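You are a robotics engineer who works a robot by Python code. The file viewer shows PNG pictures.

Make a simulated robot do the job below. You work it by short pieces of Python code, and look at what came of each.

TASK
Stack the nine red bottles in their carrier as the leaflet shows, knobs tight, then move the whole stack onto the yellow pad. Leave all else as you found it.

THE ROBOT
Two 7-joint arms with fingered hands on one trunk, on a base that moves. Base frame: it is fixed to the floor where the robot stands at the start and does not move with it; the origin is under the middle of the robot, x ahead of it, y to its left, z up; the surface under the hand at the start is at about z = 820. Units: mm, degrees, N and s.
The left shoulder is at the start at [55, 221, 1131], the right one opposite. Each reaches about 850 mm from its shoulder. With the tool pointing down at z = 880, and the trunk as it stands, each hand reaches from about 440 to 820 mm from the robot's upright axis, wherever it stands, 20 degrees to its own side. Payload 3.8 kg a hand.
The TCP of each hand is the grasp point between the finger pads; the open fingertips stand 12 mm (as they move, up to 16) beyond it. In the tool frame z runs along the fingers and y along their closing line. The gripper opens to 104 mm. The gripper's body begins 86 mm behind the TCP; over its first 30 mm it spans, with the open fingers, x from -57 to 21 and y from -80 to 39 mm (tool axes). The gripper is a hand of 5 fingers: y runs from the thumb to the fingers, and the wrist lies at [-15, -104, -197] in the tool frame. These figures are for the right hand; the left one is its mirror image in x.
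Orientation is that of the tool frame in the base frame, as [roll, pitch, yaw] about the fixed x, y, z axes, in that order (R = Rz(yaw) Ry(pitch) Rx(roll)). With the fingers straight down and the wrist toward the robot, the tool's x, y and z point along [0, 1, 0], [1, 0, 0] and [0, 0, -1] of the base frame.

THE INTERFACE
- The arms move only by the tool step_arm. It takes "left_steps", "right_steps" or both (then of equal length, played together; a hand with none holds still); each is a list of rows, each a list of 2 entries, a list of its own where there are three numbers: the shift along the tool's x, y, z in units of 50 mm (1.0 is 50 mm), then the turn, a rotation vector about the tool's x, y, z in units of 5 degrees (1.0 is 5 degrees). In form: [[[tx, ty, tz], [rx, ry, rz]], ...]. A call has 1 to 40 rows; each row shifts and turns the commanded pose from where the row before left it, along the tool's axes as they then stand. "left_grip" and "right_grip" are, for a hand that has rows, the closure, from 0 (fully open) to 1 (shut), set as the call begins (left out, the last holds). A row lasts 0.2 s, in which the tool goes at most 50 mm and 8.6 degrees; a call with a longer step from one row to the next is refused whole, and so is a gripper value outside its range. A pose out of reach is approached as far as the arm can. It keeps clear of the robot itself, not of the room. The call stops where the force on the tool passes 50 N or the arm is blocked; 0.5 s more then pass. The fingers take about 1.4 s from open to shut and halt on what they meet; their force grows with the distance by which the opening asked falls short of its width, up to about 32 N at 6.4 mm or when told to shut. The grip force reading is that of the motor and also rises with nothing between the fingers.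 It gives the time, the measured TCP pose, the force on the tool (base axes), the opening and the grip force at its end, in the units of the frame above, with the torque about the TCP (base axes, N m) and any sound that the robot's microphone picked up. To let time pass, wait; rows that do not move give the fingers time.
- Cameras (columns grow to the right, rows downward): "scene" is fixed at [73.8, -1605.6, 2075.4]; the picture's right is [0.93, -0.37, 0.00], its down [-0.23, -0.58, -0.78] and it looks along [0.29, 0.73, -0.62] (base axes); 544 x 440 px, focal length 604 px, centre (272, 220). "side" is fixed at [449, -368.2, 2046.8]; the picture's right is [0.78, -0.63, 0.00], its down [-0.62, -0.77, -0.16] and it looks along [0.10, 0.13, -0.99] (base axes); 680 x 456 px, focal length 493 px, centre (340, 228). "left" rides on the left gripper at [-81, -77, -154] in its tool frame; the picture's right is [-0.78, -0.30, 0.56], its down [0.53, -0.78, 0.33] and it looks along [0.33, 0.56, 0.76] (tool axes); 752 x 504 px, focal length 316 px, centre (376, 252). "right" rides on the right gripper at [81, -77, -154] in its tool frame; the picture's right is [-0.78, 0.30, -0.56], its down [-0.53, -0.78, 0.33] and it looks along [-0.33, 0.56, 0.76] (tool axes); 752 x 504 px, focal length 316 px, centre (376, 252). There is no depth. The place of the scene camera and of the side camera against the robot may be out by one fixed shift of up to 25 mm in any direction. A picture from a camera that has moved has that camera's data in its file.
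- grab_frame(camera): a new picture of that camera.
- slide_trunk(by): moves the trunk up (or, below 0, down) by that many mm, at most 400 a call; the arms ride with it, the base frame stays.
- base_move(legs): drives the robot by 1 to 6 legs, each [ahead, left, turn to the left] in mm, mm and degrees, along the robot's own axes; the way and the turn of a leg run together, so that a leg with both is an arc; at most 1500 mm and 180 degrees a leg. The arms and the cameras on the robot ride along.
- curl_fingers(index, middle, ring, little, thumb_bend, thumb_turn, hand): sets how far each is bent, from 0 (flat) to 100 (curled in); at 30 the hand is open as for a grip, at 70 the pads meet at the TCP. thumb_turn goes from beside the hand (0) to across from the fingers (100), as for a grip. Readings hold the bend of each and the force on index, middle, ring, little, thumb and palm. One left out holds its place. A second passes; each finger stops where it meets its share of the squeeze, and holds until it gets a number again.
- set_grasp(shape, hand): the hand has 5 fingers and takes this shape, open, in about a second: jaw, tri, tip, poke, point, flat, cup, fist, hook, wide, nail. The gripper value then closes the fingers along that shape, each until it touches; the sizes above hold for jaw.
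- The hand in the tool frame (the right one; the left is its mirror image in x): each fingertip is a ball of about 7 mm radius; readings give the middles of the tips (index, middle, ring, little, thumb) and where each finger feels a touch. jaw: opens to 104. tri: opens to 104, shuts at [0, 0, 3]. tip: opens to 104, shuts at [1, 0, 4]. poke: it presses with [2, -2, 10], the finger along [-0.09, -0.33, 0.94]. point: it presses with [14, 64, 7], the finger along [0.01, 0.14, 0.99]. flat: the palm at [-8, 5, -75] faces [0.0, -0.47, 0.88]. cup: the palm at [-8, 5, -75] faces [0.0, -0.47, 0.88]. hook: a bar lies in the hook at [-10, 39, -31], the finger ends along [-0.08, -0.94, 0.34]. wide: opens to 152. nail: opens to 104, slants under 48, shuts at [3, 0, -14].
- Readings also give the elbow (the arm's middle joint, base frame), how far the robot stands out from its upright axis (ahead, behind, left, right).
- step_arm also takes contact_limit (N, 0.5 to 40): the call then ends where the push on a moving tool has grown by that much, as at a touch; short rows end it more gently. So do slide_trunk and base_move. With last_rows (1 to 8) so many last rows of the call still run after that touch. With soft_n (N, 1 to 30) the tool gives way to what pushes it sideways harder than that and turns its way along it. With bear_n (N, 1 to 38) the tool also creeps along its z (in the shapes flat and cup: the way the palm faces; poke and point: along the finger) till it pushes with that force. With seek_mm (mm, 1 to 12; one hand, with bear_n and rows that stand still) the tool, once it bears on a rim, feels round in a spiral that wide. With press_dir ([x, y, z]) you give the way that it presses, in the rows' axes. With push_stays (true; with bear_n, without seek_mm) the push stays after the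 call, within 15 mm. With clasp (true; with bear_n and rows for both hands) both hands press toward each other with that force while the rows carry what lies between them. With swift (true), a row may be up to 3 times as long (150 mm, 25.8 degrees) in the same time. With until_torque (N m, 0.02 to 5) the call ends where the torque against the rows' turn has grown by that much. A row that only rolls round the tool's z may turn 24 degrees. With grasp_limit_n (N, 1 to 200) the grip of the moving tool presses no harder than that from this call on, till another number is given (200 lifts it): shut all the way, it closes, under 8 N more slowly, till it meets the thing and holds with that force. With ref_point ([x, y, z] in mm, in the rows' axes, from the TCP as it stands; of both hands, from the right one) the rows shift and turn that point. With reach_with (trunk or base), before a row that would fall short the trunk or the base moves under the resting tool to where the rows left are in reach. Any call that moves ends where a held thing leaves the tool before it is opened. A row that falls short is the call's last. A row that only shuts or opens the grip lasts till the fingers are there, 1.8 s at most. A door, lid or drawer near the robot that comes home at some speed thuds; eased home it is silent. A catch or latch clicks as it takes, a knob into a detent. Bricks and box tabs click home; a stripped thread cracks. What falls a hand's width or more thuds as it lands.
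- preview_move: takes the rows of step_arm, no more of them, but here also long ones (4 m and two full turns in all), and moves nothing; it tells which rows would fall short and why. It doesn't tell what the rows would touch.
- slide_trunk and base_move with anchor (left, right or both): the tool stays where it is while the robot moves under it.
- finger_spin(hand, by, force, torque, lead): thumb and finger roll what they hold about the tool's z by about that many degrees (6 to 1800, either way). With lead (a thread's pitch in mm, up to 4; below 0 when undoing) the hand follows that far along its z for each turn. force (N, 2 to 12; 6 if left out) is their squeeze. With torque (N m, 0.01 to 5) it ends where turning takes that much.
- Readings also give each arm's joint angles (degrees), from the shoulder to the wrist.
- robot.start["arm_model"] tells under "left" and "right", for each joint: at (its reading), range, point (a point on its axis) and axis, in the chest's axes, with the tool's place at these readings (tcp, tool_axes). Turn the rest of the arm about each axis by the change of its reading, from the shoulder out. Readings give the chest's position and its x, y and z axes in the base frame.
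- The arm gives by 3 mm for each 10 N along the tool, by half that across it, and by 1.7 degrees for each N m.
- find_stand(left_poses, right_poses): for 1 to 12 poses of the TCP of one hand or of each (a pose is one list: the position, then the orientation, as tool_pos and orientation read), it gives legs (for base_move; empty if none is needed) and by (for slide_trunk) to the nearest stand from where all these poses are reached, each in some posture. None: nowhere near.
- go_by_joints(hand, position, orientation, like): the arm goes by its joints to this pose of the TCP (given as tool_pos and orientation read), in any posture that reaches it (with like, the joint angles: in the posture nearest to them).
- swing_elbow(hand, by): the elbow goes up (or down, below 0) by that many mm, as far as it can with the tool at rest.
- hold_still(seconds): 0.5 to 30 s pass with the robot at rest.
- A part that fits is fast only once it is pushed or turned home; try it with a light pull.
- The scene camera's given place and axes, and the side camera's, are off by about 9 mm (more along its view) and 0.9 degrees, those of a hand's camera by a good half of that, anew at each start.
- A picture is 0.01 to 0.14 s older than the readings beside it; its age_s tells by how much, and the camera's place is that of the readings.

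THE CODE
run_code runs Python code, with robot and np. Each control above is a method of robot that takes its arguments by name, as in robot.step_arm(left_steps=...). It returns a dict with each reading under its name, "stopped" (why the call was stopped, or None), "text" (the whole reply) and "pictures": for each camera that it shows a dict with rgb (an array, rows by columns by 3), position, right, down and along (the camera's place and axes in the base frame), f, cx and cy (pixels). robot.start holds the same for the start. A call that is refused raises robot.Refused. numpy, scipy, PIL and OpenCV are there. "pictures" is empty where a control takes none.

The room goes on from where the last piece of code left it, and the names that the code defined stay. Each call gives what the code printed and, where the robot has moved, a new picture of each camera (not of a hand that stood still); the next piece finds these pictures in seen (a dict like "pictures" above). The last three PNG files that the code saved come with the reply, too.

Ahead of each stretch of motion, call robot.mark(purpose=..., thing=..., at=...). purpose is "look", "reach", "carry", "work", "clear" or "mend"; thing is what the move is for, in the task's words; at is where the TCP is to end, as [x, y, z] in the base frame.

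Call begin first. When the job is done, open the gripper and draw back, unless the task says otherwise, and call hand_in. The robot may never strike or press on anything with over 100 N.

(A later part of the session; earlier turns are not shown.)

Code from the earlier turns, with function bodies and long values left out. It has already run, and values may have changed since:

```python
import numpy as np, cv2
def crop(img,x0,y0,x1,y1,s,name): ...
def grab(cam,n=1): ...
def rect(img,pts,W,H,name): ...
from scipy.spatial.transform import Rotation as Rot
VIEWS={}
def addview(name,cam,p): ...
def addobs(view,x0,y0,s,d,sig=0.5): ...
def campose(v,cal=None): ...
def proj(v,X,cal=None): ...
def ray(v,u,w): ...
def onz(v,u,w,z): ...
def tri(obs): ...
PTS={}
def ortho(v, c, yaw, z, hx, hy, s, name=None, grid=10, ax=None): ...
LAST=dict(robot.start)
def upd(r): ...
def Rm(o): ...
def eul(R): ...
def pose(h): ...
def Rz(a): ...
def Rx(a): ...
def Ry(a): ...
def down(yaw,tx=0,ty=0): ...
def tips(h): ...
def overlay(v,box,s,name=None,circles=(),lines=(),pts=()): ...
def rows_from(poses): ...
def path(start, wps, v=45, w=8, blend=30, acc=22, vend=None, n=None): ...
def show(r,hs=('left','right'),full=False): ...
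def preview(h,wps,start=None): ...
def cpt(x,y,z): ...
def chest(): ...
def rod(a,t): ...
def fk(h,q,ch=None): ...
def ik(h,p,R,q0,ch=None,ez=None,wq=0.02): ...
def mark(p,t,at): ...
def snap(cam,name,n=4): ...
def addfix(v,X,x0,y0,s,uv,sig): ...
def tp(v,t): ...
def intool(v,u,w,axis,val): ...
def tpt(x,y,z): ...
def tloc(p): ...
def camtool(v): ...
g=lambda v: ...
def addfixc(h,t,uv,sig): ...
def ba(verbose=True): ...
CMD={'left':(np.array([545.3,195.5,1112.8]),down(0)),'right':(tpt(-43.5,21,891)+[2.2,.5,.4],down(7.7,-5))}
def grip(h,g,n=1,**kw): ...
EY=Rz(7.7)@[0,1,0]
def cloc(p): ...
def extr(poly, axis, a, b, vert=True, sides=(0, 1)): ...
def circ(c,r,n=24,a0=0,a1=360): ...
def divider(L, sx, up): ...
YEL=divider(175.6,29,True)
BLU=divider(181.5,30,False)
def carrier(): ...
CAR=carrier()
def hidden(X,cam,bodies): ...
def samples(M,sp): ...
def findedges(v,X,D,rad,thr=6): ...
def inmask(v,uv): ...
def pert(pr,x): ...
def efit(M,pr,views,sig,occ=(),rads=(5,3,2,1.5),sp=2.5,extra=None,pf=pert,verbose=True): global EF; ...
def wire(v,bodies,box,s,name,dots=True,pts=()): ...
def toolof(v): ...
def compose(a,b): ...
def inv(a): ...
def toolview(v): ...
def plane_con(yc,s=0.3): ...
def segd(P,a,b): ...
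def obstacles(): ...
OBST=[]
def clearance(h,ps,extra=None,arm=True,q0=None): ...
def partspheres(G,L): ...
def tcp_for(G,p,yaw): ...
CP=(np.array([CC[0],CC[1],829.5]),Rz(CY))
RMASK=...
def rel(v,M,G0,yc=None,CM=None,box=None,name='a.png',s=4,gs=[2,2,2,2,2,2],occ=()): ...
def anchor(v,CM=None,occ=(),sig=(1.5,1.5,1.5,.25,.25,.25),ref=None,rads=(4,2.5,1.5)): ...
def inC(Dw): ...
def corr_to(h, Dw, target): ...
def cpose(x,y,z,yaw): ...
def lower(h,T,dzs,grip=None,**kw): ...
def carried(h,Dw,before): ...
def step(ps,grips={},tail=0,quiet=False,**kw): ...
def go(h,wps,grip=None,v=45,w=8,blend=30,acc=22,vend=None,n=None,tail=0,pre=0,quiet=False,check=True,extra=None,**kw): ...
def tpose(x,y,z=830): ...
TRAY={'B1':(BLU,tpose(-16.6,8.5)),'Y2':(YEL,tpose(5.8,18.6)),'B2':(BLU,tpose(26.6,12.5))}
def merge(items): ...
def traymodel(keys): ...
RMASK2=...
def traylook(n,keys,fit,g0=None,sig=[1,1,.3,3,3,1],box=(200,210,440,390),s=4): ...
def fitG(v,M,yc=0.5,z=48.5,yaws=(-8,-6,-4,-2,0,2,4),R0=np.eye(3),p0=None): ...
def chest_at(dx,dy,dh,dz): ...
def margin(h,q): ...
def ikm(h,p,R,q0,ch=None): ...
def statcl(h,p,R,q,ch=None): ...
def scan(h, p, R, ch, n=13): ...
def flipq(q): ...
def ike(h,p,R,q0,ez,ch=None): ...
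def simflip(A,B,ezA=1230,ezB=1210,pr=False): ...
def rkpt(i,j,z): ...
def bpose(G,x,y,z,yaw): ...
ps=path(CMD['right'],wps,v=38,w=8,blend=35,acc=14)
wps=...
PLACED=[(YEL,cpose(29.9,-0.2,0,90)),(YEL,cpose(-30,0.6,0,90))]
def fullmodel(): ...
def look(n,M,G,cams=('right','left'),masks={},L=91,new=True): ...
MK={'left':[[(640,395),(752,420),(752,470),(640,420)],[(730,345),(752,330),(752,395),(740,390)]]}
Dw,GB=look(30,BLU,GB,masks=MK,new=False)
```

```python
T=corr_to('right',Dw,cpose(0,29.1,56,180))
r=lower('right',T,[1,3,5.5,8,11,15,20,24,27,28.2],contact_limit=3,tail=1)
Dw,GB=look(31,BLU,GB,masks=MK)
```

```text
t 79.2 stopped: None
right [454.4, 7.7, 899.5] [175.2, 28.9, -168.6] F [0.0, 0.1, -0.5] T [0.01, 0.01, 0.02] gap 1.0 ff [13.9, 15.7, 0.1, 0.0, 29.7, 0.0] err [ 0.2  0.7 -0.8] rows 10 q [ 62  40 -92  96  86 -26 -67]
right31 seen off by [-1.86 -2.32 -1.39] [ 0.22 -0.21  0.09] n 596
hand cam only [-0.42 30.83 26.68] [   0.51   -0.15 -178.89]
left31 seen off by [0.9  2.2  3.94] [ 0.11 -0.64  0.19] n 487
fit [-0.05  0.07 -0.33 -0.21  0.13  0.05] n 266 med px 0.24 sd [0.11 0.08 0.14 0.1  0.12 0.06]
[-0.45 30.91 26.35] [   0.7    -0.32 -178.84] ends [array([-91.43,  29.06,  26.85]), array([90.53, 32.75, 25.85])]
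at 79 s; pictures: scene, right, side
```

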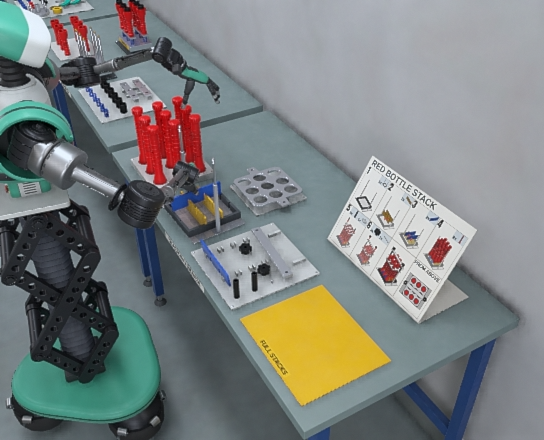

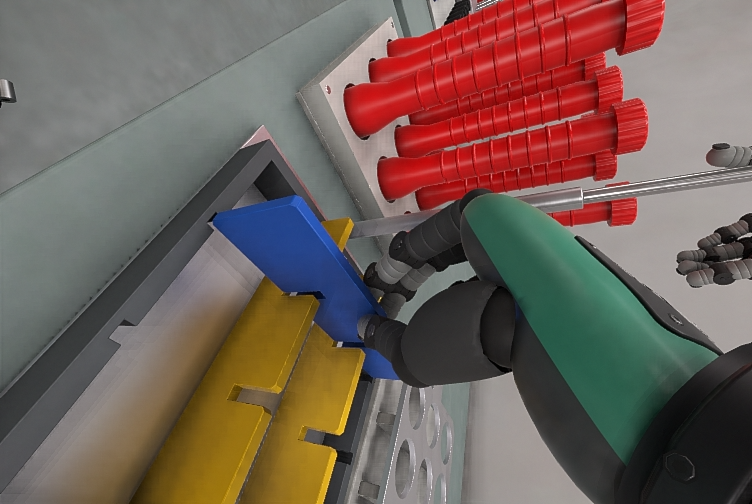

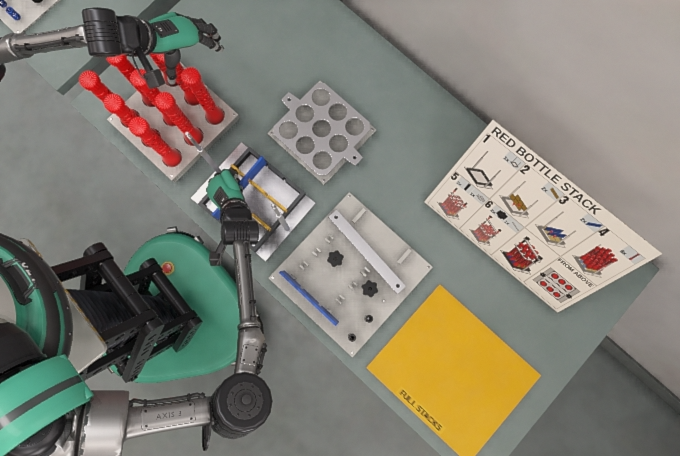

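```python
T=corr_to('right',Dw,compose(cpose(0,29.2,27,180),(np.zeros(3),Rx(0.3))))
r=go('right',[T],v=1.5,w=0.8,acc=1,tail=1)
Dw,GB=look(32,BLU,GB,masks=MK)
```

```text
clear {'rodL': (33, 0, 2), 'rodR': (27, 0, 12)}
t 80.2 stopped: None
right [454.5, 5.4, 899.4] [174.4, 29.2, -170.4] F [0.7, -0.6, -1.1] T [-0.02, 0.01, -0.01] gap 1.1 ff [14.1, 16.4, 0.0, 0.1, 30.3, 0.0] err [-0.2  0.3 -1.5] rows 3 q [ 62  40 -92  97  84 -25 -64]
right32 seen off by [-0.93 -0.58 -1.2 ] [ 0.6  -0.25  0.38] n 596
hand cam only [-1.   28.29 27.81] [  0.06   0.27 179.25]
left32 seen off by [0.98 2.26 3.22] [ 0.26 -0.99  0.21] n 486
fit [ 0.22  0.23 -0.24 -0.09 -0.02 -0.03] n 256 med px 0.27 sd [0.1  0.08 0.13 0.11 0.13 0.07]
[-0.74 28.48 27.58] [  0.15   0.27 179.22] ends [array([-91.73,  29.71,  27.14]), array([90.25, 27.24, 28.01])]
at 80 s; pictures: scene, right, side
```

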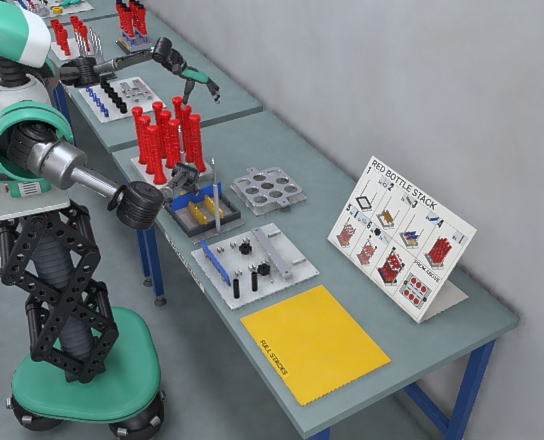

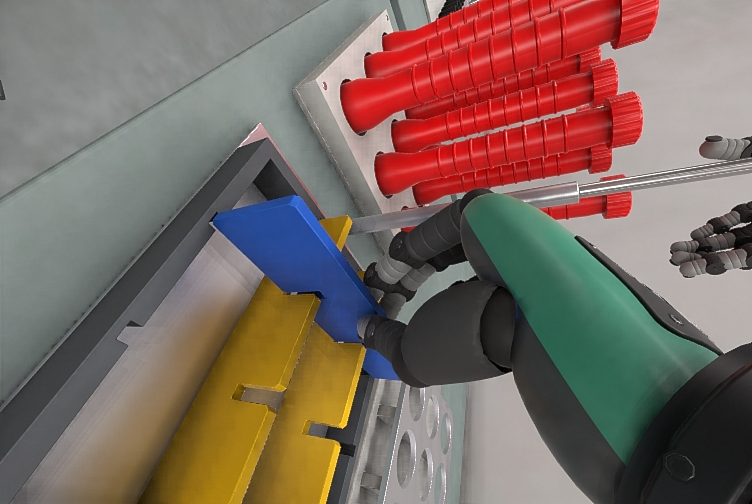

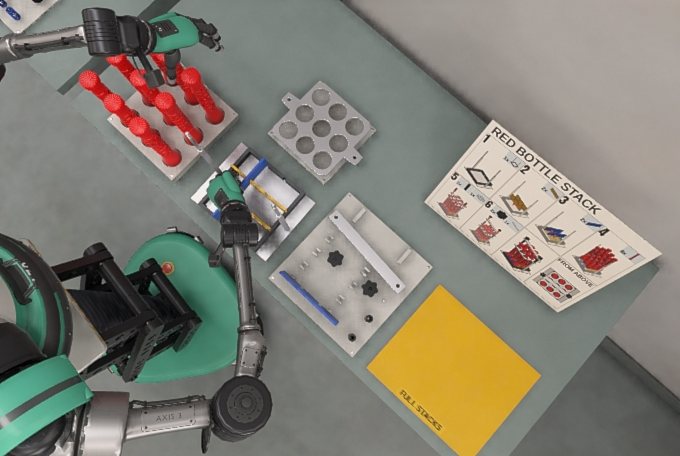

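```python
print(CMD['right'][0],eul(CMD['right'][1]))
r=upd(robot.hold_still(seconds=0.6)); print(r['right_tool_pos'],r['right_orientation'],r['right_mean force'])
Dw,GB=look(33,BLU,GB,masks=MK)
```

```text
[454.69   5.14 900.92] [ 174.66   29.25 -170.17]
[454.4, 5.5, 899.5] [174.6, 29.1, -170.2] [-0.22, 0.22, -0.64]
right33 seen off by [-1.04 -0.64 -1.22] [ 0.58 -0.21  0.38] n 605
hand cam only [-0.85 28.4  27.81] [  0.12   0.39 179.27]
left33 seen off by [1.09 2.19 2.94] [ 0.28 -0.89  0.21] n 488
fit [ 0.1   0.1  -0.05 -0.04  0.02  0.01] n 254 med px 0.26 sd [0.11 0.08 0.14 0.1  0.13 0.07]
[-0.74 28.48 27.75] [  0.16   0.37 179.28] ends [array([-91.73,  29.62,  27.17]), array([90.26, 27.33, 28.34])]
at 81 s; pictures: scene, side
```

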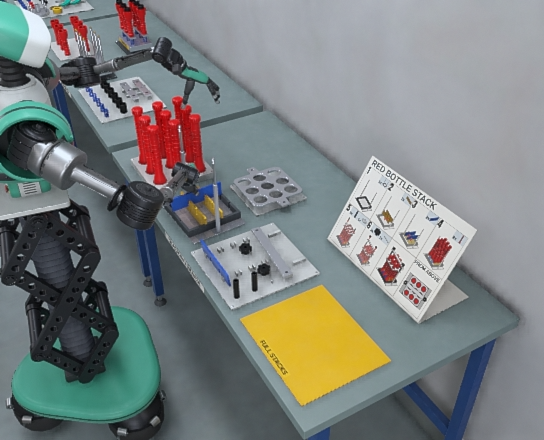

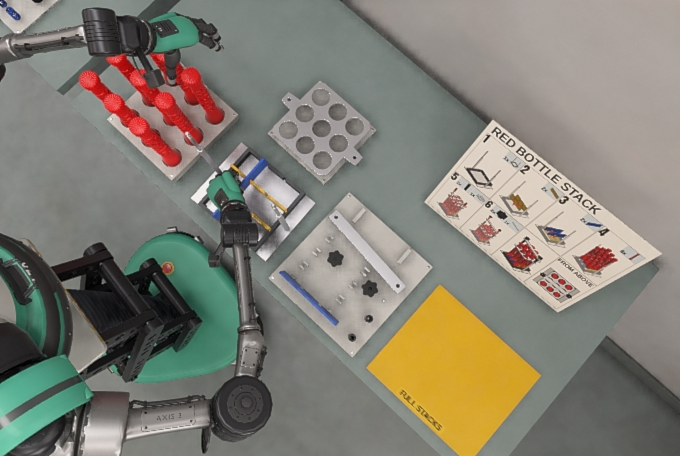

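```python
T=corr_to('right',Dw,compose(cpose(-0.1,29.0,27.7,179.85),(np.zeros(3),Rx(0.15)@Ry(0.2))))
r=lower('right',T,[0.2,1,2,3,4,5.5,8,12,16,20,23.5,25.5,27,28,29],contact_limit=3)
Dw,GB=look(34,BLU,GB,masks=MK)
```

```text
t 84.0 stopped: None
right [455.9, 5.9, 872.2] [174.4, 29.2, -169.8] F [-0.5, -0.3, 0.8] T [-0.02, 0.02, -0.01] gap 1.4 ff [14.4, 16.2, 0.0, 0.0, 30.3, 0.0] err [0.5 0.1 0.3] rows 15 q [ 58  38 -91  93  87 -23 -71]
right34 seen off by [-1.14 -1.13 -1.14] [0.55 0.1  0.48] n 441
hand cam only [ 1.28 29.38 -0.83] [  0.07   0.3  179.44]
left34 seen off by [1.02 2.17 2.91] [ 0.12 -0.18  0.19] n 504
fit [-0.75 -0.42  0.47  0.31  0.41  0.21] n 184 med px 0.27 sd [0.2  0.12 0.28 0.12 0.21 0.12]
[ 0.46 29.1  -0.36] [ -0.31  -0.06 179.65] ends [array([-90.54,  29.66,  -0.27]), array([91.46, 28.54, -0.45])]
at 84 s; pictures: scene, right, side
```

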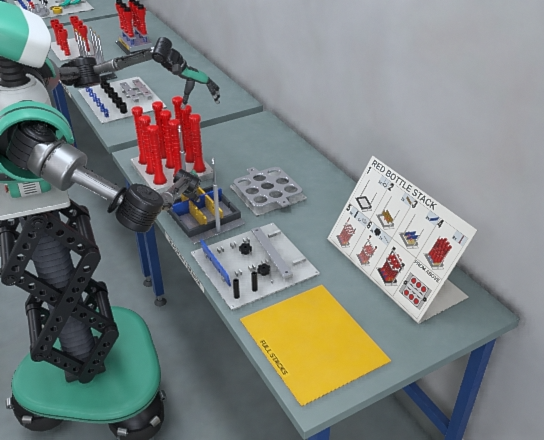

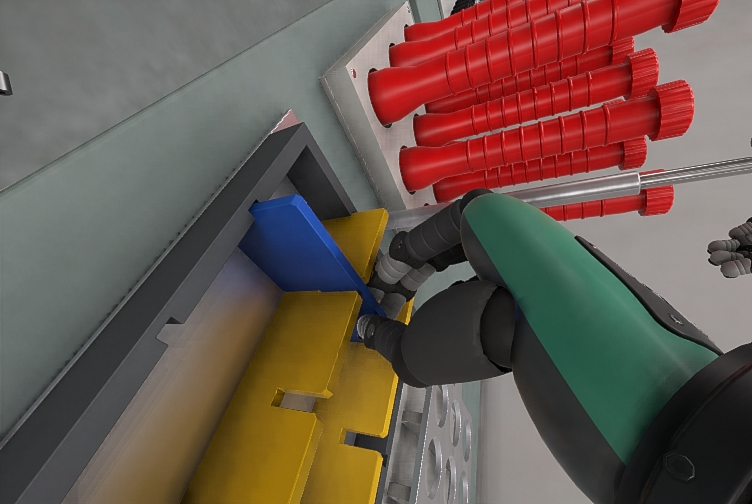

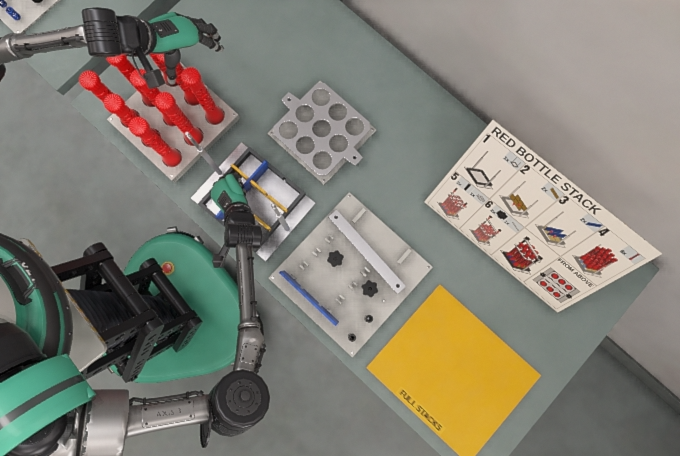

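```python
PLACED.append((BLU,cpose(0,29,0,180)))
mark('clear','blue divider',CMD['right'][0]+[0,0,40])
r=go('right',[CMD['right'][0]+[0,0,40]],grip=0.9,pre=1,acc=15)
Rb=Rot.from_rotvec(EY*np.radians(-10)).as_matrix()@down(7.7,0,-35); print(eul(Rb))
mark('reach','second blue divider',tpt(-45,21,875))
Rm1=Rz(55)@down(7.7,0,-31)
r=go('right',[(cpt(-62,5,925),Rm1),(cpt(-78,-90,930),Rz(15)@down(7.7,-3,-33)),(cpt(-80,-180,930),Rb),(tpt(-48,21,918),Rb),(tpt(-47.5,21,900),Rb)],v=42,blend=30,acc=16,tail=1); print(r['right_fingertips'])
v=snap('right','right35'); VIEWS[v]['mask']=[RMASK2]
o=efit(BLU,TRAY['B2'][1],[v],[2,2,2,.5,.5,.5],rads=(6,4,2,1.5)); tt=toolof(v); print(tloc(o[0]),eul(Rz(-97.7)@o[1]),tloc(tt[0]))
print([(o[1].T@(tt[0]+tt[1]@np.array(t)-o[0])).round(1) for t in np.array(LAST['right_fingertips'])[[0,1,4]]])
wire(v,[(BLU,o)],(150,130,500,440),3,'a.png',pts=list(PTS.values()))
```

```text
clear {'rodL': (34, 3, 2), 'rodR': (27, 0, 12)}
t 85.9 stopped: None
right [455.8, 4.8, 911.4] [174.5, 29.2, -169.7] F [-0.6, -0.1, -0.2] T [0.03, 0.03, 0.01] gap 9.7 ff [0.0, 0.1, 0.1, 0.0, 0.0, 0.0] err [ 0.4 -1.  -0.5] rows 4 q [ 63  41 -92  98  85 -26 -64]
[167.85  34.39  90.77]
clear {'rodL': (34, 0, 2), 'rodR': (26, 12, 2)}
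t 89.8 stopped: None
right [415.5, -293.4, 899.3] [167.7, 34.3, 90.9] F [-0.2, -0.4, 0.6] T [-0.02, 0.03, 0.03] gap 9.7 ff [0.1, 0.0, 0.1, 0.0, 0.0, 0.1] err [-0.6  1.2 -0.7] rows 17 q [ 24  62 -65 121 -13 -77  58]
[[9.6, 11.9, 3.9], [-8.2, 11.8, 3.7], [-24.2, -6.4, -55.9], [-36.2, -8.6, -62.6], [-0.6, -12.8, 3.5]]
fit [-0.23  0.21 -1.17 -0.31 -0.81 -0.29] n 208 med px 0.16 sd [0.26 0.33 0.33 0.16 0.14 0.11]
[-38.35  15.56 828.7 ] [-9.14  0.25 -0.04] [-48.5   22.28 898.24]
[array([ 12.1, -13.1,  61.8]), array([ -2.4, -12.8,  72.2]), array([ 3.9, 11.7, 67.5])]
at 90 s; pictures: scene, right, side, a.png
```

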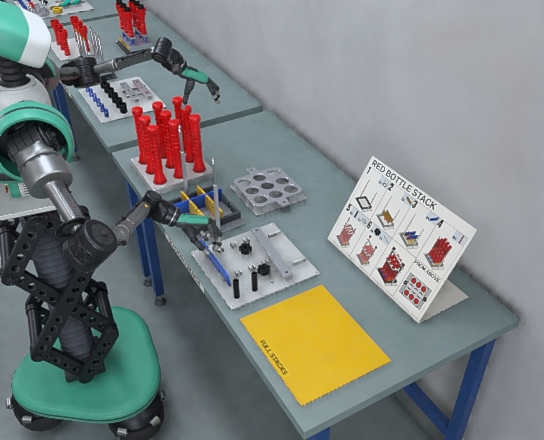

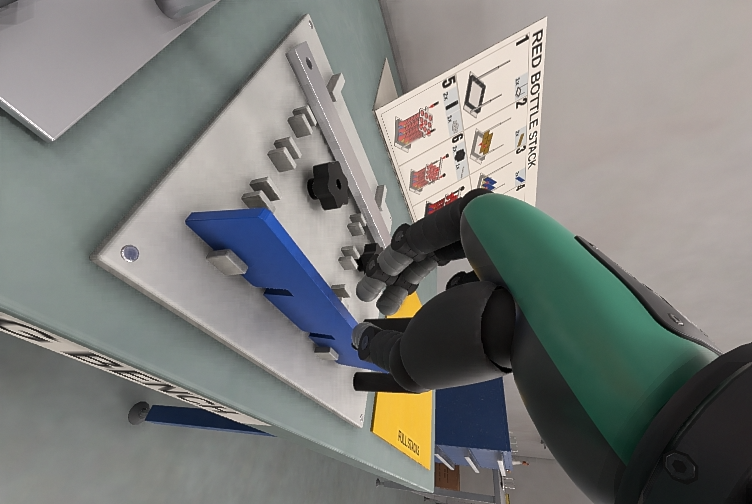

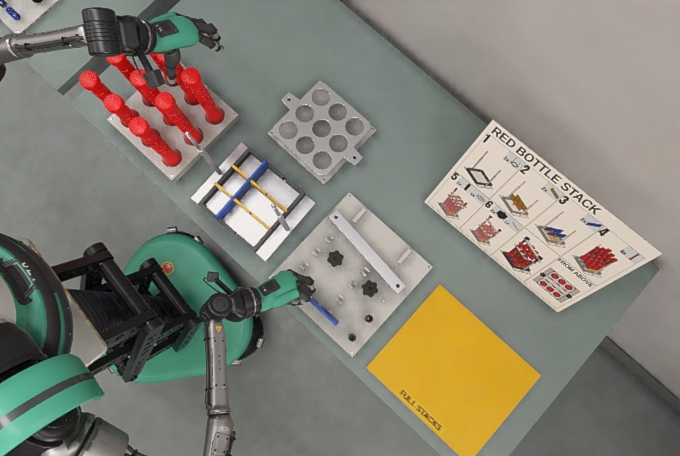

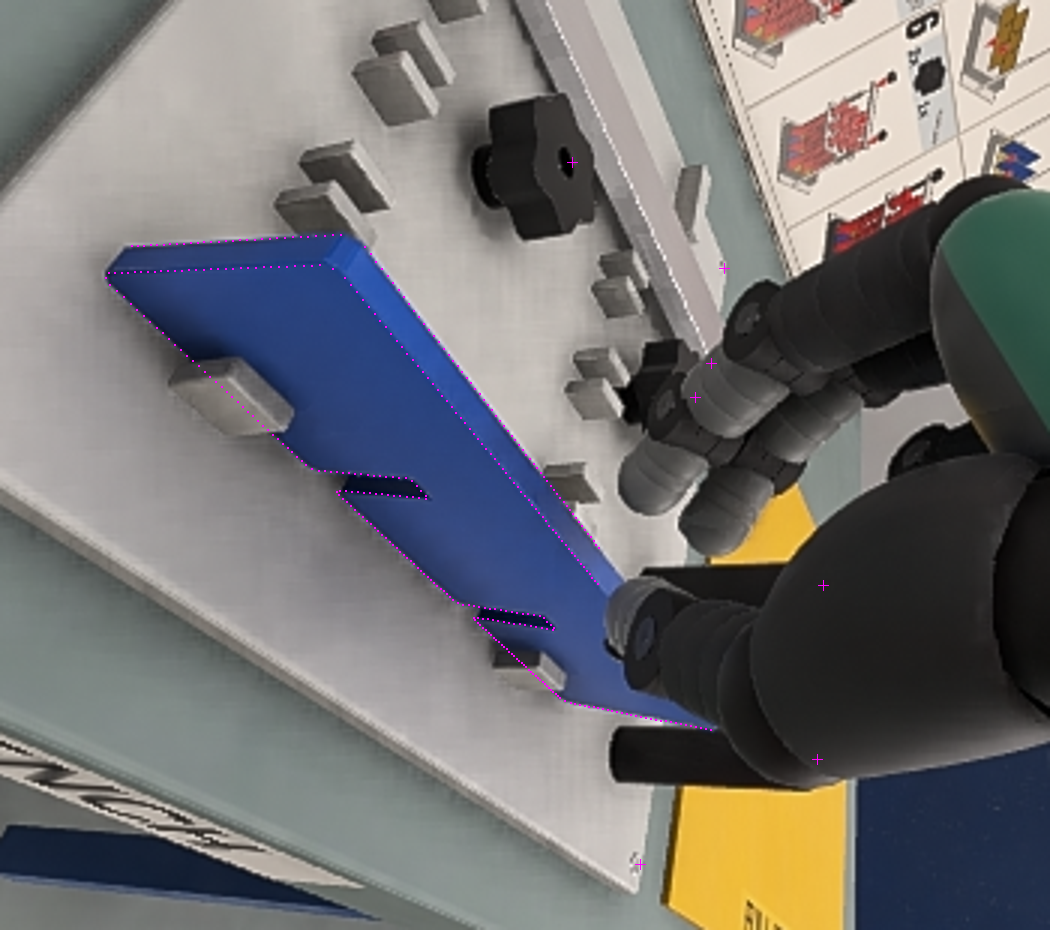

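```python
p0,R=CMD['right']; uz=o[1][:,2]; ux=o[1][:,0]; uy=o[1][:,1]
ps=[CMD['right']]+[(p0-uz*z-ux*1.5+uy*0.5,R) for z in(3,8,14,19,23,25.3)]
r=step({'right':ps},contact_limit=4); print(r.get('right_touch'))
if r['stopped'] is None and max(r['right_finger forces'])<1.5:
    r=grip('right',1.0); print(r['right_touch'])
    mark('carry','second blue divider, across the yellow ones',cpt(-3,-29,876))
    p0,R=CMD['right']
    ps=[CMD['right']]+[(p0+uz*z,R) for z in(3,9,17)]
    ps+=path(ps[-1],[(ps[-1][0]+[0,0,52],down(7.7,-4,-35))],v=20,acc=14)[1:]
    r=step({'right':ps}); print(r['right_touch'])
    v=snap('right','right36'); VIEWS[v]['mask']=[RMASK]
    R0=Ry(35); GB=fitG(v,BLU,0.5,R0=R0,p0=R0@[-5,-2,44.5],yaws=(-4,-2,0,2,4))
    wire('t_'+v,[(BLU,GB)],(150,130,500,440),2,'a.png')
    wps=[bpose(GB,-76,-170,66,91),bpose(GB,-80,-45,64,102),bpose(GB,-68,-5,62,145),bpose(GB,-25,-20,60,176),bpose(GB,0,-29,54,180)]
    ps=path(CMD['right'],wps,v=38,w=8,blend=30,acc=14); print(len(ps),clearance('right',ps,partspheres(GB,182)))
    print(statcl('right',*bpose(GB,0,-29,0,180),ik('right',*bpose(GB,0,-29,0,180),np.array([58,38,-91,93,87,-23,-71.]))[0]))
```

```text
t 91.5 stopped: None
right [420.1, -295.4, 875.4] [167.7, 34.5, 90.9] F [0.0, -0.4, 0.1] T [-0.03, 0.02, 0.02] gap 9.7 ff [0.1, 0.0, 0.1, 0.0, 0.0, 0.0] err [0.3 0.3 0.5] rows 6 q [ 23  60 -66 117 -16 -74  59]
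None
t 92.4 stopped: None
right [420.4, -295.4, 875.4] [167.8, 34.4, 90.8] F [0.1, 0.2, 0.5] T [-0.03, 0.01, 0.0] gap 1.9 ff [5.1, 7.0, 0.0, 0.1, 12.4, 0.0] err [0.6 0.3 0.5] rows 1 q [ 23  60 -66 117 -16 -74  59]
[[8.9, 3.1, 3.5], [-8.7, 2.9, 4.3], None, None, [-0.3, -3.1, 2.8]]
t 94.2 stopped: None
right [417.0, -296.1, 942.7] [175.8, 34.9, 97.7] F [0.0, -0.4, -1.1] T [0.01, 0.01, -0.04] gap 0.1 ff [15.2, 15.3, 0.0, 0.0, 30.5, 0.0] err [-0.1 -0.1 -1. ] rows 7 q [ 28  65 -60 127   1 -79  46]
[[8.1, 3.7, 3.4], [-8.0, 3.9, 3.5], None, None, [-0.1, -1.8, 3.0]]
G 168 [22.86 -0.65 39.94] [1.32 0.41 3.37]
20 {'rodR': (16, 10, 16)}
(18, 'rodR', 10)
at 94 s; pictures: scene, right, side, a.png
```

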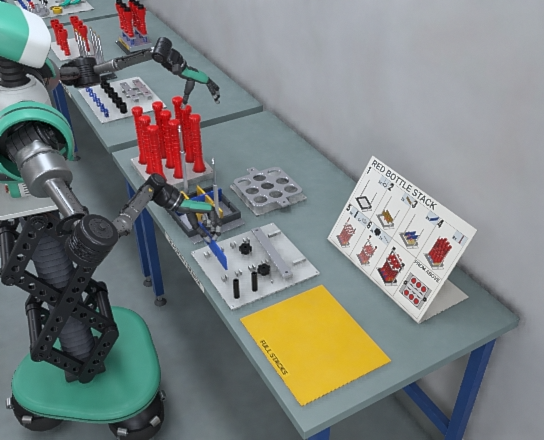

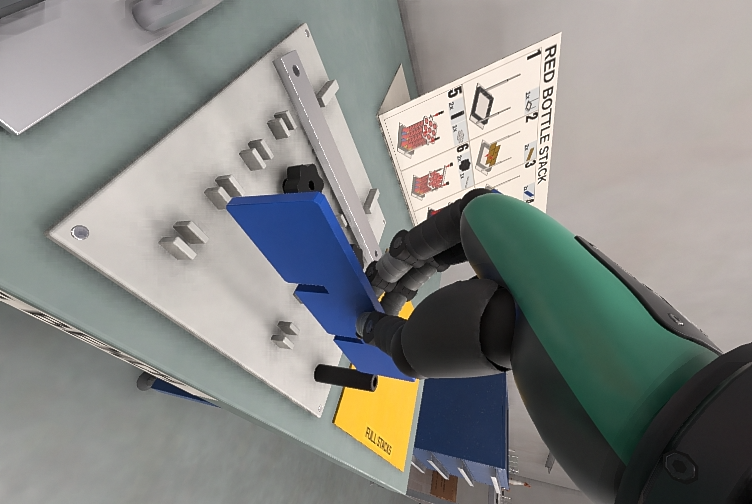

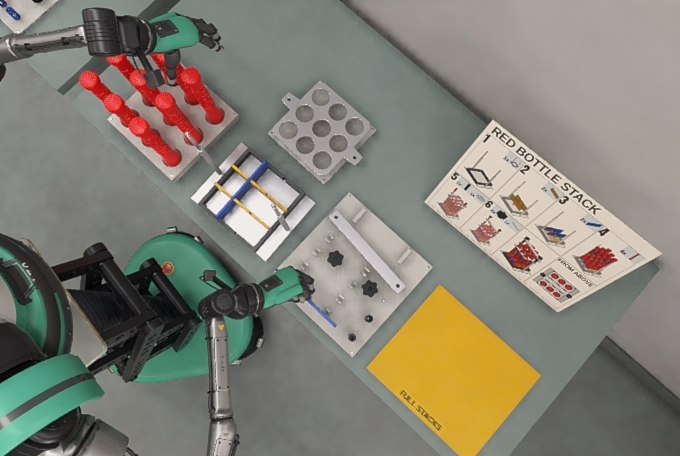

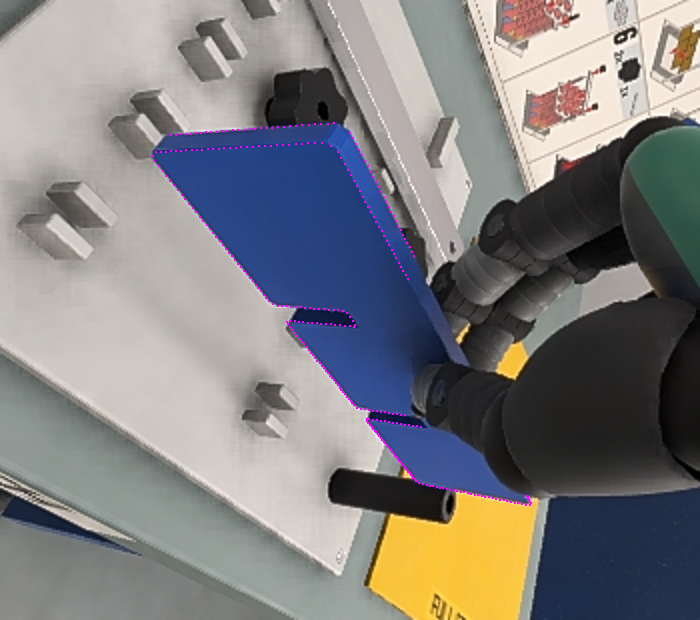

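```python
r=go('right',wps,v=38,w=8,blend=30,acc=13,tail=1,extra=partspheres(GB,182))
MK={'left':[[(640,395),(752,420),(752,470),(640,420)],[(735,270),(752,260),(752,380),(735,360)]]}
Dw,GB=look(37,BLU,GB,masks=MK)
wire('left37',[(CAR,CP),(BLU,Dw)]+PLACED,(552,180,752,504),2,'b.png')
crop(grab('side',3)['rgb'],190,130,330,290,5,'c.png')
```

```text
clear {'rodR': (16, 10, 16)}
t 98.6 stopped: None
right [465.3, -52.4, 929.3] [178.0, 35.7, -167.1] F [1.3, 0.6, -1.1] T [-0.01, 0.02, 0.03] gap 0.1 ff [14.5, 16.7, 0.0, 0.0, 31.2, 0.0] err [-0.2 -0.9  0. ] rows 19 q [  78   49 -109  104   94  -15  -74]
right37 seen off by [-1.82 -1.34 -1.97] [ 0.18 -0.25  0.13] n 859
hand cam only [ -0.05 -27.66  55.5 ] [ -1.86   0.69 179.64]
left37 seen off by [1.   2.27 3.14] [ 0.25 -0.15  0.22] n 572
fit [-0.6  -0.28  0.22  0.18  0.31  0.2 ] n 217 med px 0.24 sd [0.13 0.1  0.13 0.14 0.11 0.07]
[ -0.69 -27.82  55.71] [ -2.09   0.41 179.84] ends [array([-91.68, -27.57,  55.05]), array([ 90.31, -28.08,  56.37])]
at 99 s; pictures: scene, right, side, b.png, c.png
```

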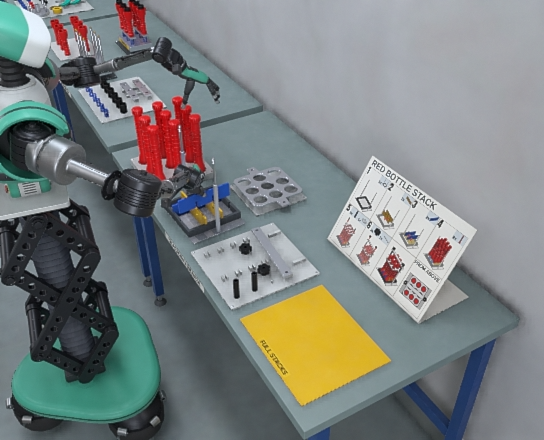

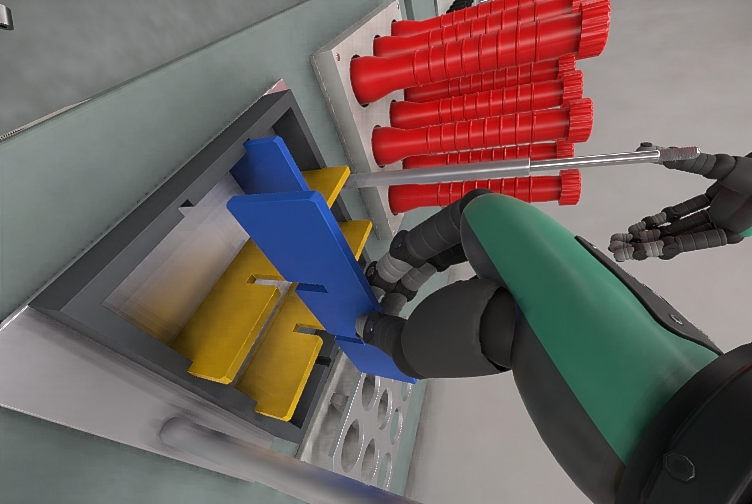

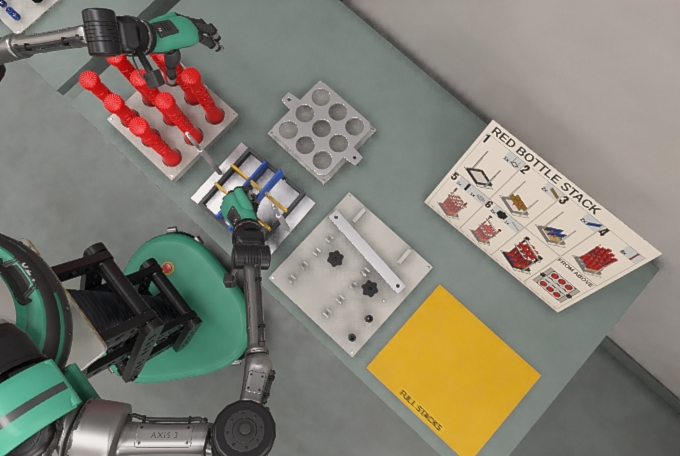

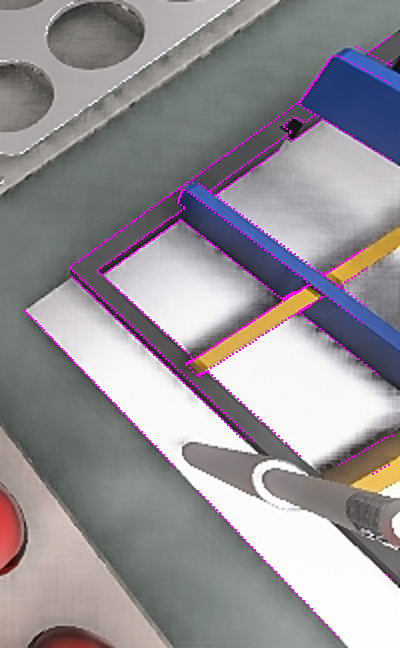

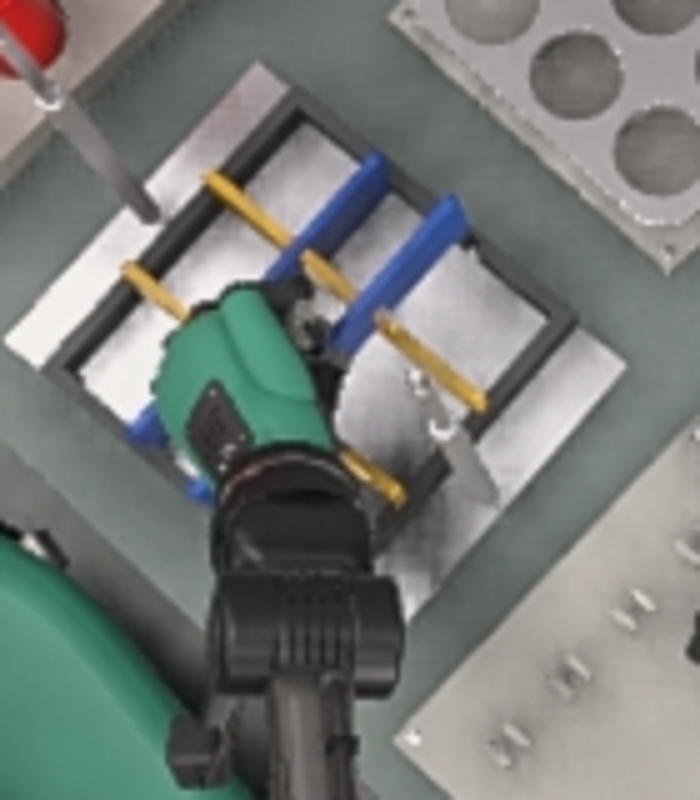

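```python
T=corr_to('right',Dw,cpose(0,-29,55.7,180))
r=lower('right',T,[1,3,5.5,8,11,15,20,24,26.5,27.5],contact_limit=3,tail=1)
Dw,GB=look(38,BLU,GB,masks=MK)
```

```text
t 100.9 stopped: None
right [466.4, -51.3, 901.8] [-179.3, 34.9, -165.5] F [-0.6, -0.5, -0.8] T [-0.01, 0.01, -0.03] gap 0.1 ff [14.6, 16.7, 0.1, 0.0, 31.4, 0.0] err [-0.  -0.4 -0. ] rows 10 q [  78   46 -112  101   90  -14  -70]
right38 seen off by [-2.78 -0.37 -1.77] [ 0.14 -0.13  0.19] n 783
hand cam only [  2.1  -28.42  27.97] [  0.71   0.2  179.56]
left38 seen off by [0.97 2.21 3.02] [ 0.21 -0.13  0.19] n 578
fit [-0.39 -0.14 -0.06  0.03  0.28  0.11] n 191 med px 0.25 sd [0.21 0.14 0.15 0.13 0.14 0.08]
[  1.69 -28.48  27.9 ] [  0.63  -0.08 179.67] ends [array([-89.31, -27.96,  28.03]), array([ 92.69, -29.01,  27.78])]
at 101 s; pictures: scene, right, side
```

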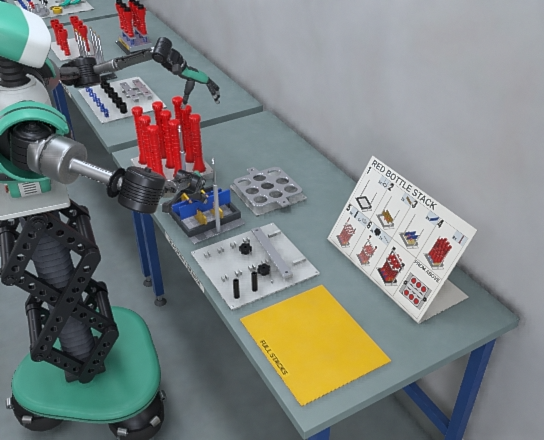

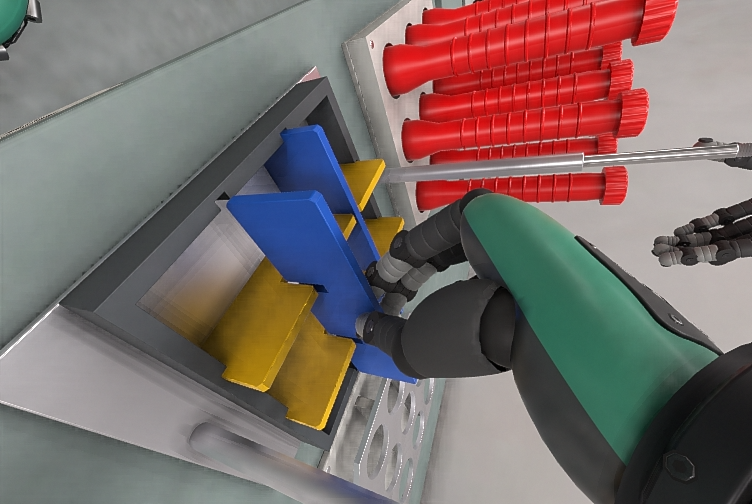

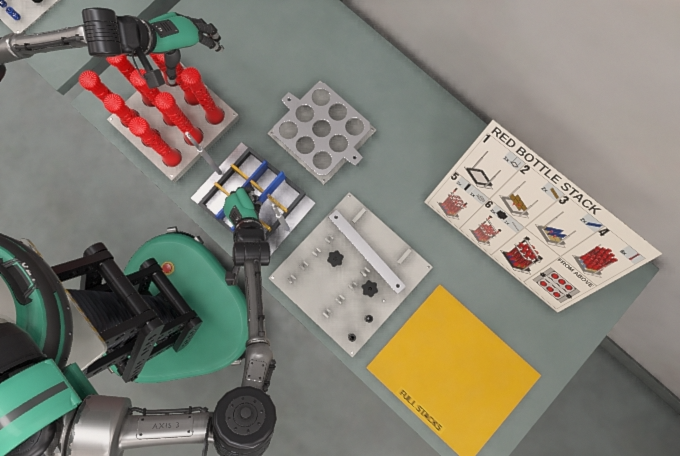

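```python
T=corr_to('right',Dw,compose(cpose(0.2,-28.95,27.9,179.8),(np.zeros(3),Rx(0.4))))
r=lower('right',T,[0.2,1,2,3,4,5.5,8,12,16,20,23.5,25.5,27,28,29],contact_limit=3)
Dw,GB=look(39,BLU,GB,masks=MK)
```

```text
t 102.9 stopped: stopped in row 8 (right hand): the force on the tool changed by as much as was asked; the commanded pose now lies on the row's line, as far along as the tool got
right [465.4, -53.3, 898.7] [-179.2, 34.8, -165.5] F [-0.1, 0.1, -0.3] T [0.03, 0.05, -0.03] gap 0.1 ff [14.8, 16.8, 0.1, 0.0, 31.4, 0.0] err [ 0.4 -1.5 25.9] rows 15 q [  78   46 -112  100   90  -13  -70]
right39 seen off by [-1.15 -0.82 -0.31] [ 0.1  -0.22  0.17] n 782
hand cam only [ -0.34 -29.12  23.75] [   1.15   -0.92 -179.37]
left39 seen off by [0.63 2.34 4.39] [ 0.13 -0.33  0.25] n 581
fit [-0.29  0.05 -0.6  -0.13  0.46  0.1 ] n 173 med px 0.27 sd [0.2  0.14 0.17 0.13 0.14 0.08]
[ -0.61 -29.01  23.15] [   1.18   -1.39 -179.26] ends [array([-91.57, -30.18,  25.36]), array([ 90.36, -27.85,  20.94])]
at 103 s; pictures: scene, right, side
```

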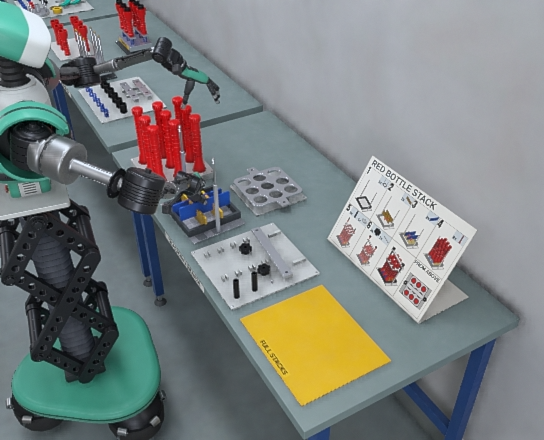

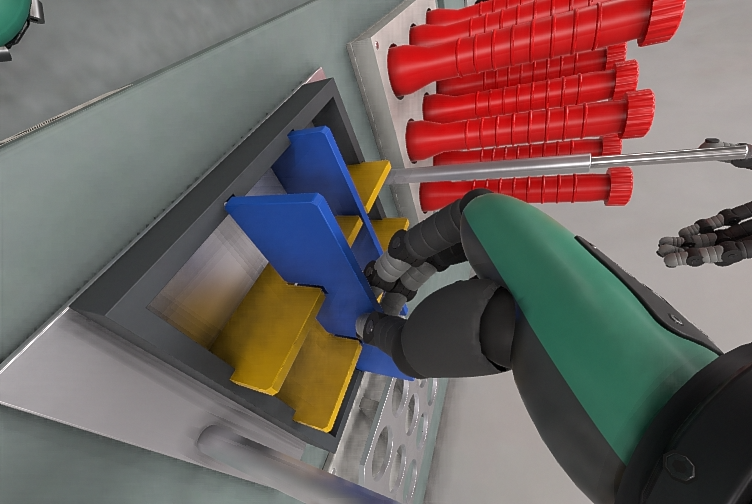

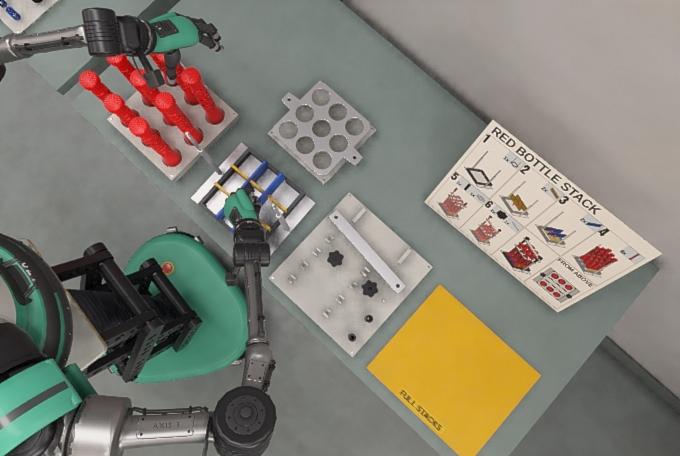

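```python
T=corr_to('right',Dw,compose(cpose(0.1,-28.8,23.4,179.9),(np.zeros(3),Rx(0.5)@Ry(-1.0))))
r=lower('right',T,[-0.2,0.3,1.2,2.4,4,7,11,15,19,21.5,23,24,25],contact_limit=3.5)
Dw,GB=look(40,BLU,GB,masks=MK)
```

```text
t 104.6 stopped: stopped in row 6 (right hand): the force on the tool changed by as much as was asked; the commanded pose now lies on the row's line, as far along as the tool got
right [465.2, -53.8, 898.3] [179.8, 35.2, -166.7] F [0.8, 0.9, 0.5] T [-0.02, 0.04, -0.01] gap 0.1 ff [14.8, 17.1, 0.0, 0.0, 31.9, 0.0] err [-0.2 -1.8 24.4] rows 13 q [  77   46 -112  101   90  -12  -70]
right40 seen off by [-1.54 -0.93 -0.71] [ 0.1  -0.13  0.13] n 777
hand cam only [ -0.68 -29.13  23.5 ] [   0.67   -1.05 -179.56]
left40 seen off by [0.67 2.3  4.54] [ 0.09 -0.29  0.27] n 576
fit [-0.36 -0.02 -0.57 -0.06  0.55  0.11] n 167 med px 0.29 sd [0.21 0.14 0.19 0.13 0.15 0.08]
[ -1.04 -29.08  22.93] [   0.62   -1.6  -179.45] ends [array([-92.  , -29.96,  25.48]), array([ 89.92, -28.21,  20.38])]
at 105 s; pictures: scene, side
```

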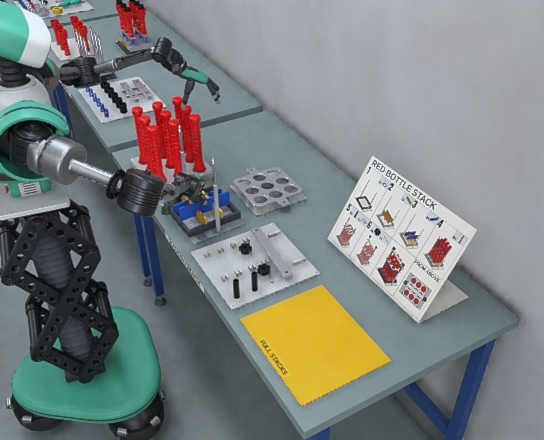

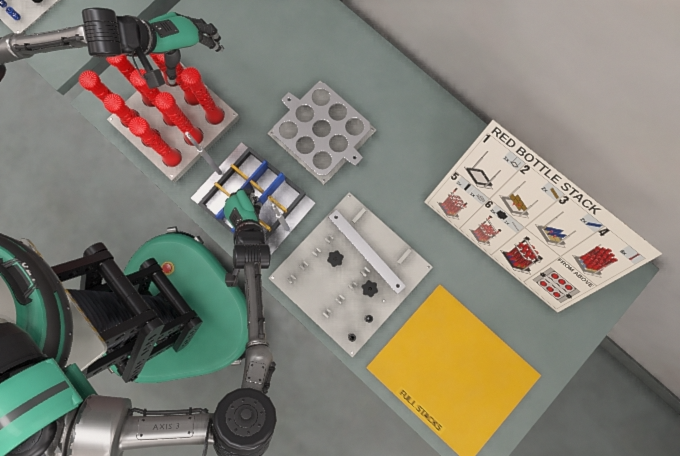

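```python
mark('mend','second blue divider',CMD['right'][0]+[0,0,2])
T=corr_to('right',Dw,compose(cpose(0.1,-28.5,25.3,180.15),(np.zeros(3),Rx(0.5)@Ry(-0.9))))
ps=[CMD['right'],(CMD['right'][0]+[0,0,1.8],CMD['right'][1]),T]
r=step({'right':ps},tail=1)
Dw,GB=look(41,BLU,GB,masks=MK)
wire('right41',[(fullmodel(),CP),(BLU,Dw)],(190,160,290,260),8,'a.png')
```

```text
t 105.3 stopped: None
right [464.4, -53.2, 898.5] [179.6, 36.0, -167.3] F [-0.3, 0.2, -0.5] T [-0.03, 0.01, 0.0] gap 0.1 ff [15.3, 16.5, 0.0, 0.0, 31.6, 0.0] err [-1.5 -1.8 -2.1] rows 2 q [  78   46 -112  101   86  -11  -66]
right41 seen off by [-1.19 -1.59 -1.12] [ 0.16 -0.18  0.09] n 785
hand cam only [  0.1  -28.49  25.66] [ -0.13   0.67 179.53]
left41 seen off by [0.68 2.28 4.53] [ 0.09 -0.28  0.26] n 578
fit [-0.22  0.09 -0.49 -0.11  0.25  0.06] n 179 med px 0.32 sd [0.18 0.12 0.16 0.14 0.12 0.08]
[ -0.1  -28.36  25.18] [ -0.07   0.4  179.59] ends [array([-91.09, -27.71,  24.54]), array([ 90.9 , -29.02,  25.82])]
at 105 s; pictures: scene, side, a.png
```

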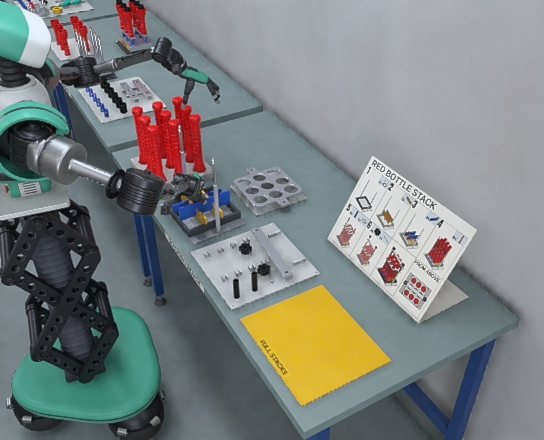

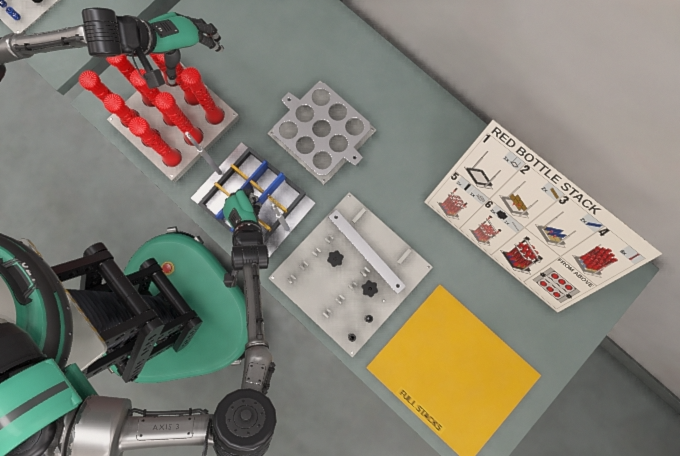

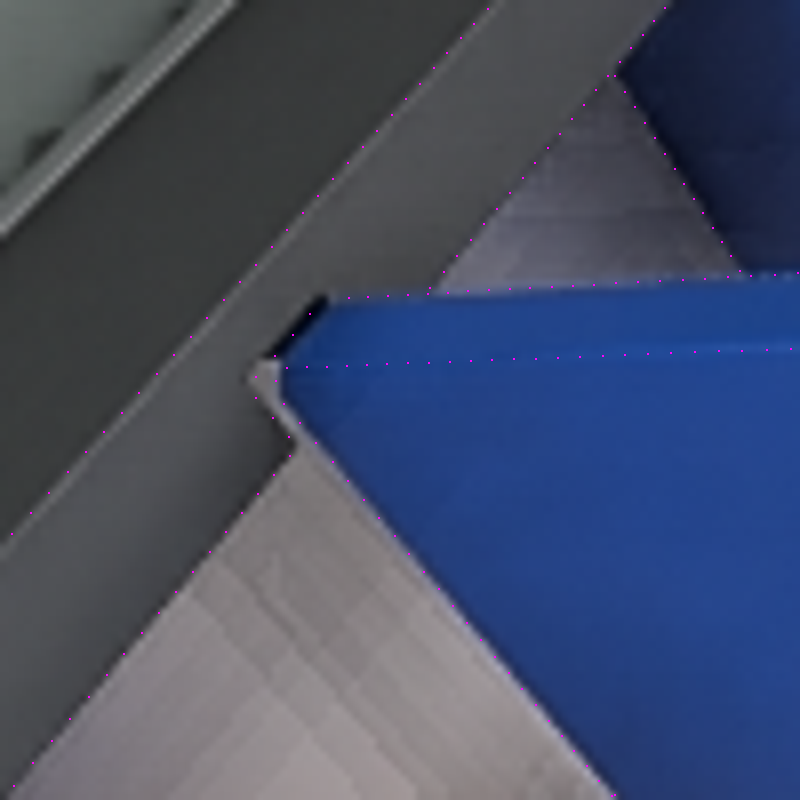

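```python
mark('carry','second blue divider, into the notches',CMD['right'][0]-[0,0,25])
T=corr_to('right',Dw,compose(cpose(0.1,-28.75,25.2,179.8),(np.zeros(3),Rx(0)@Ry(0.4))))
r=lower('right',T,[0,0.7,1.6,2.8,4.5,7,11,15,19,22.5,24.5,25.7,26.7],contact_limit=3.5)
Dw,GB=look(42,BLU,GB,masks=MK)
```

```text
t 107.2 stopped: stopped in row 7 (right hand): the force on the tool changed by as much as was asked; the commanded pose now lies on the row's line, as far along as the tool got
right [465.4, -53.2, 895.3] [179.7, 36.1, -167.2] F [-0.2, 0.0, -1.6] T [0.0, -0.02, -0.01] gap 0.1 ff [15.1, 16.6, 0.0, 0.0, 31.7, 0.0] err [-0.8 -1.5 21.4] rows 13 q [  77   46 -112  101   87  -11  -67]
right42 seen off by [-0.89 -2.4  -0.77] [ 0.08 -0.14  0.11] n 766
hand cam only [  2.4  -29.12  23.36] [ -0.39   1.65 179.64]
left42 seen off by [0.75 2.26 4.02] [ 0.16 -0.31  0.25] n 567
fit [-0.24  0.03 -0.36 -0.08  0.22  0.04] n 167 med px 0.27 sd [0.19 0.13 0.16 0.12 0.13 0.08]
[  2.17 -29.05  23.  ] [ -0.34   1.43 179.68] ends [array([-88.8 , -28.54,  20.74]), array([ 93.14, -29.55,  25.27])]
at 107 s; pictures: scene, side
```

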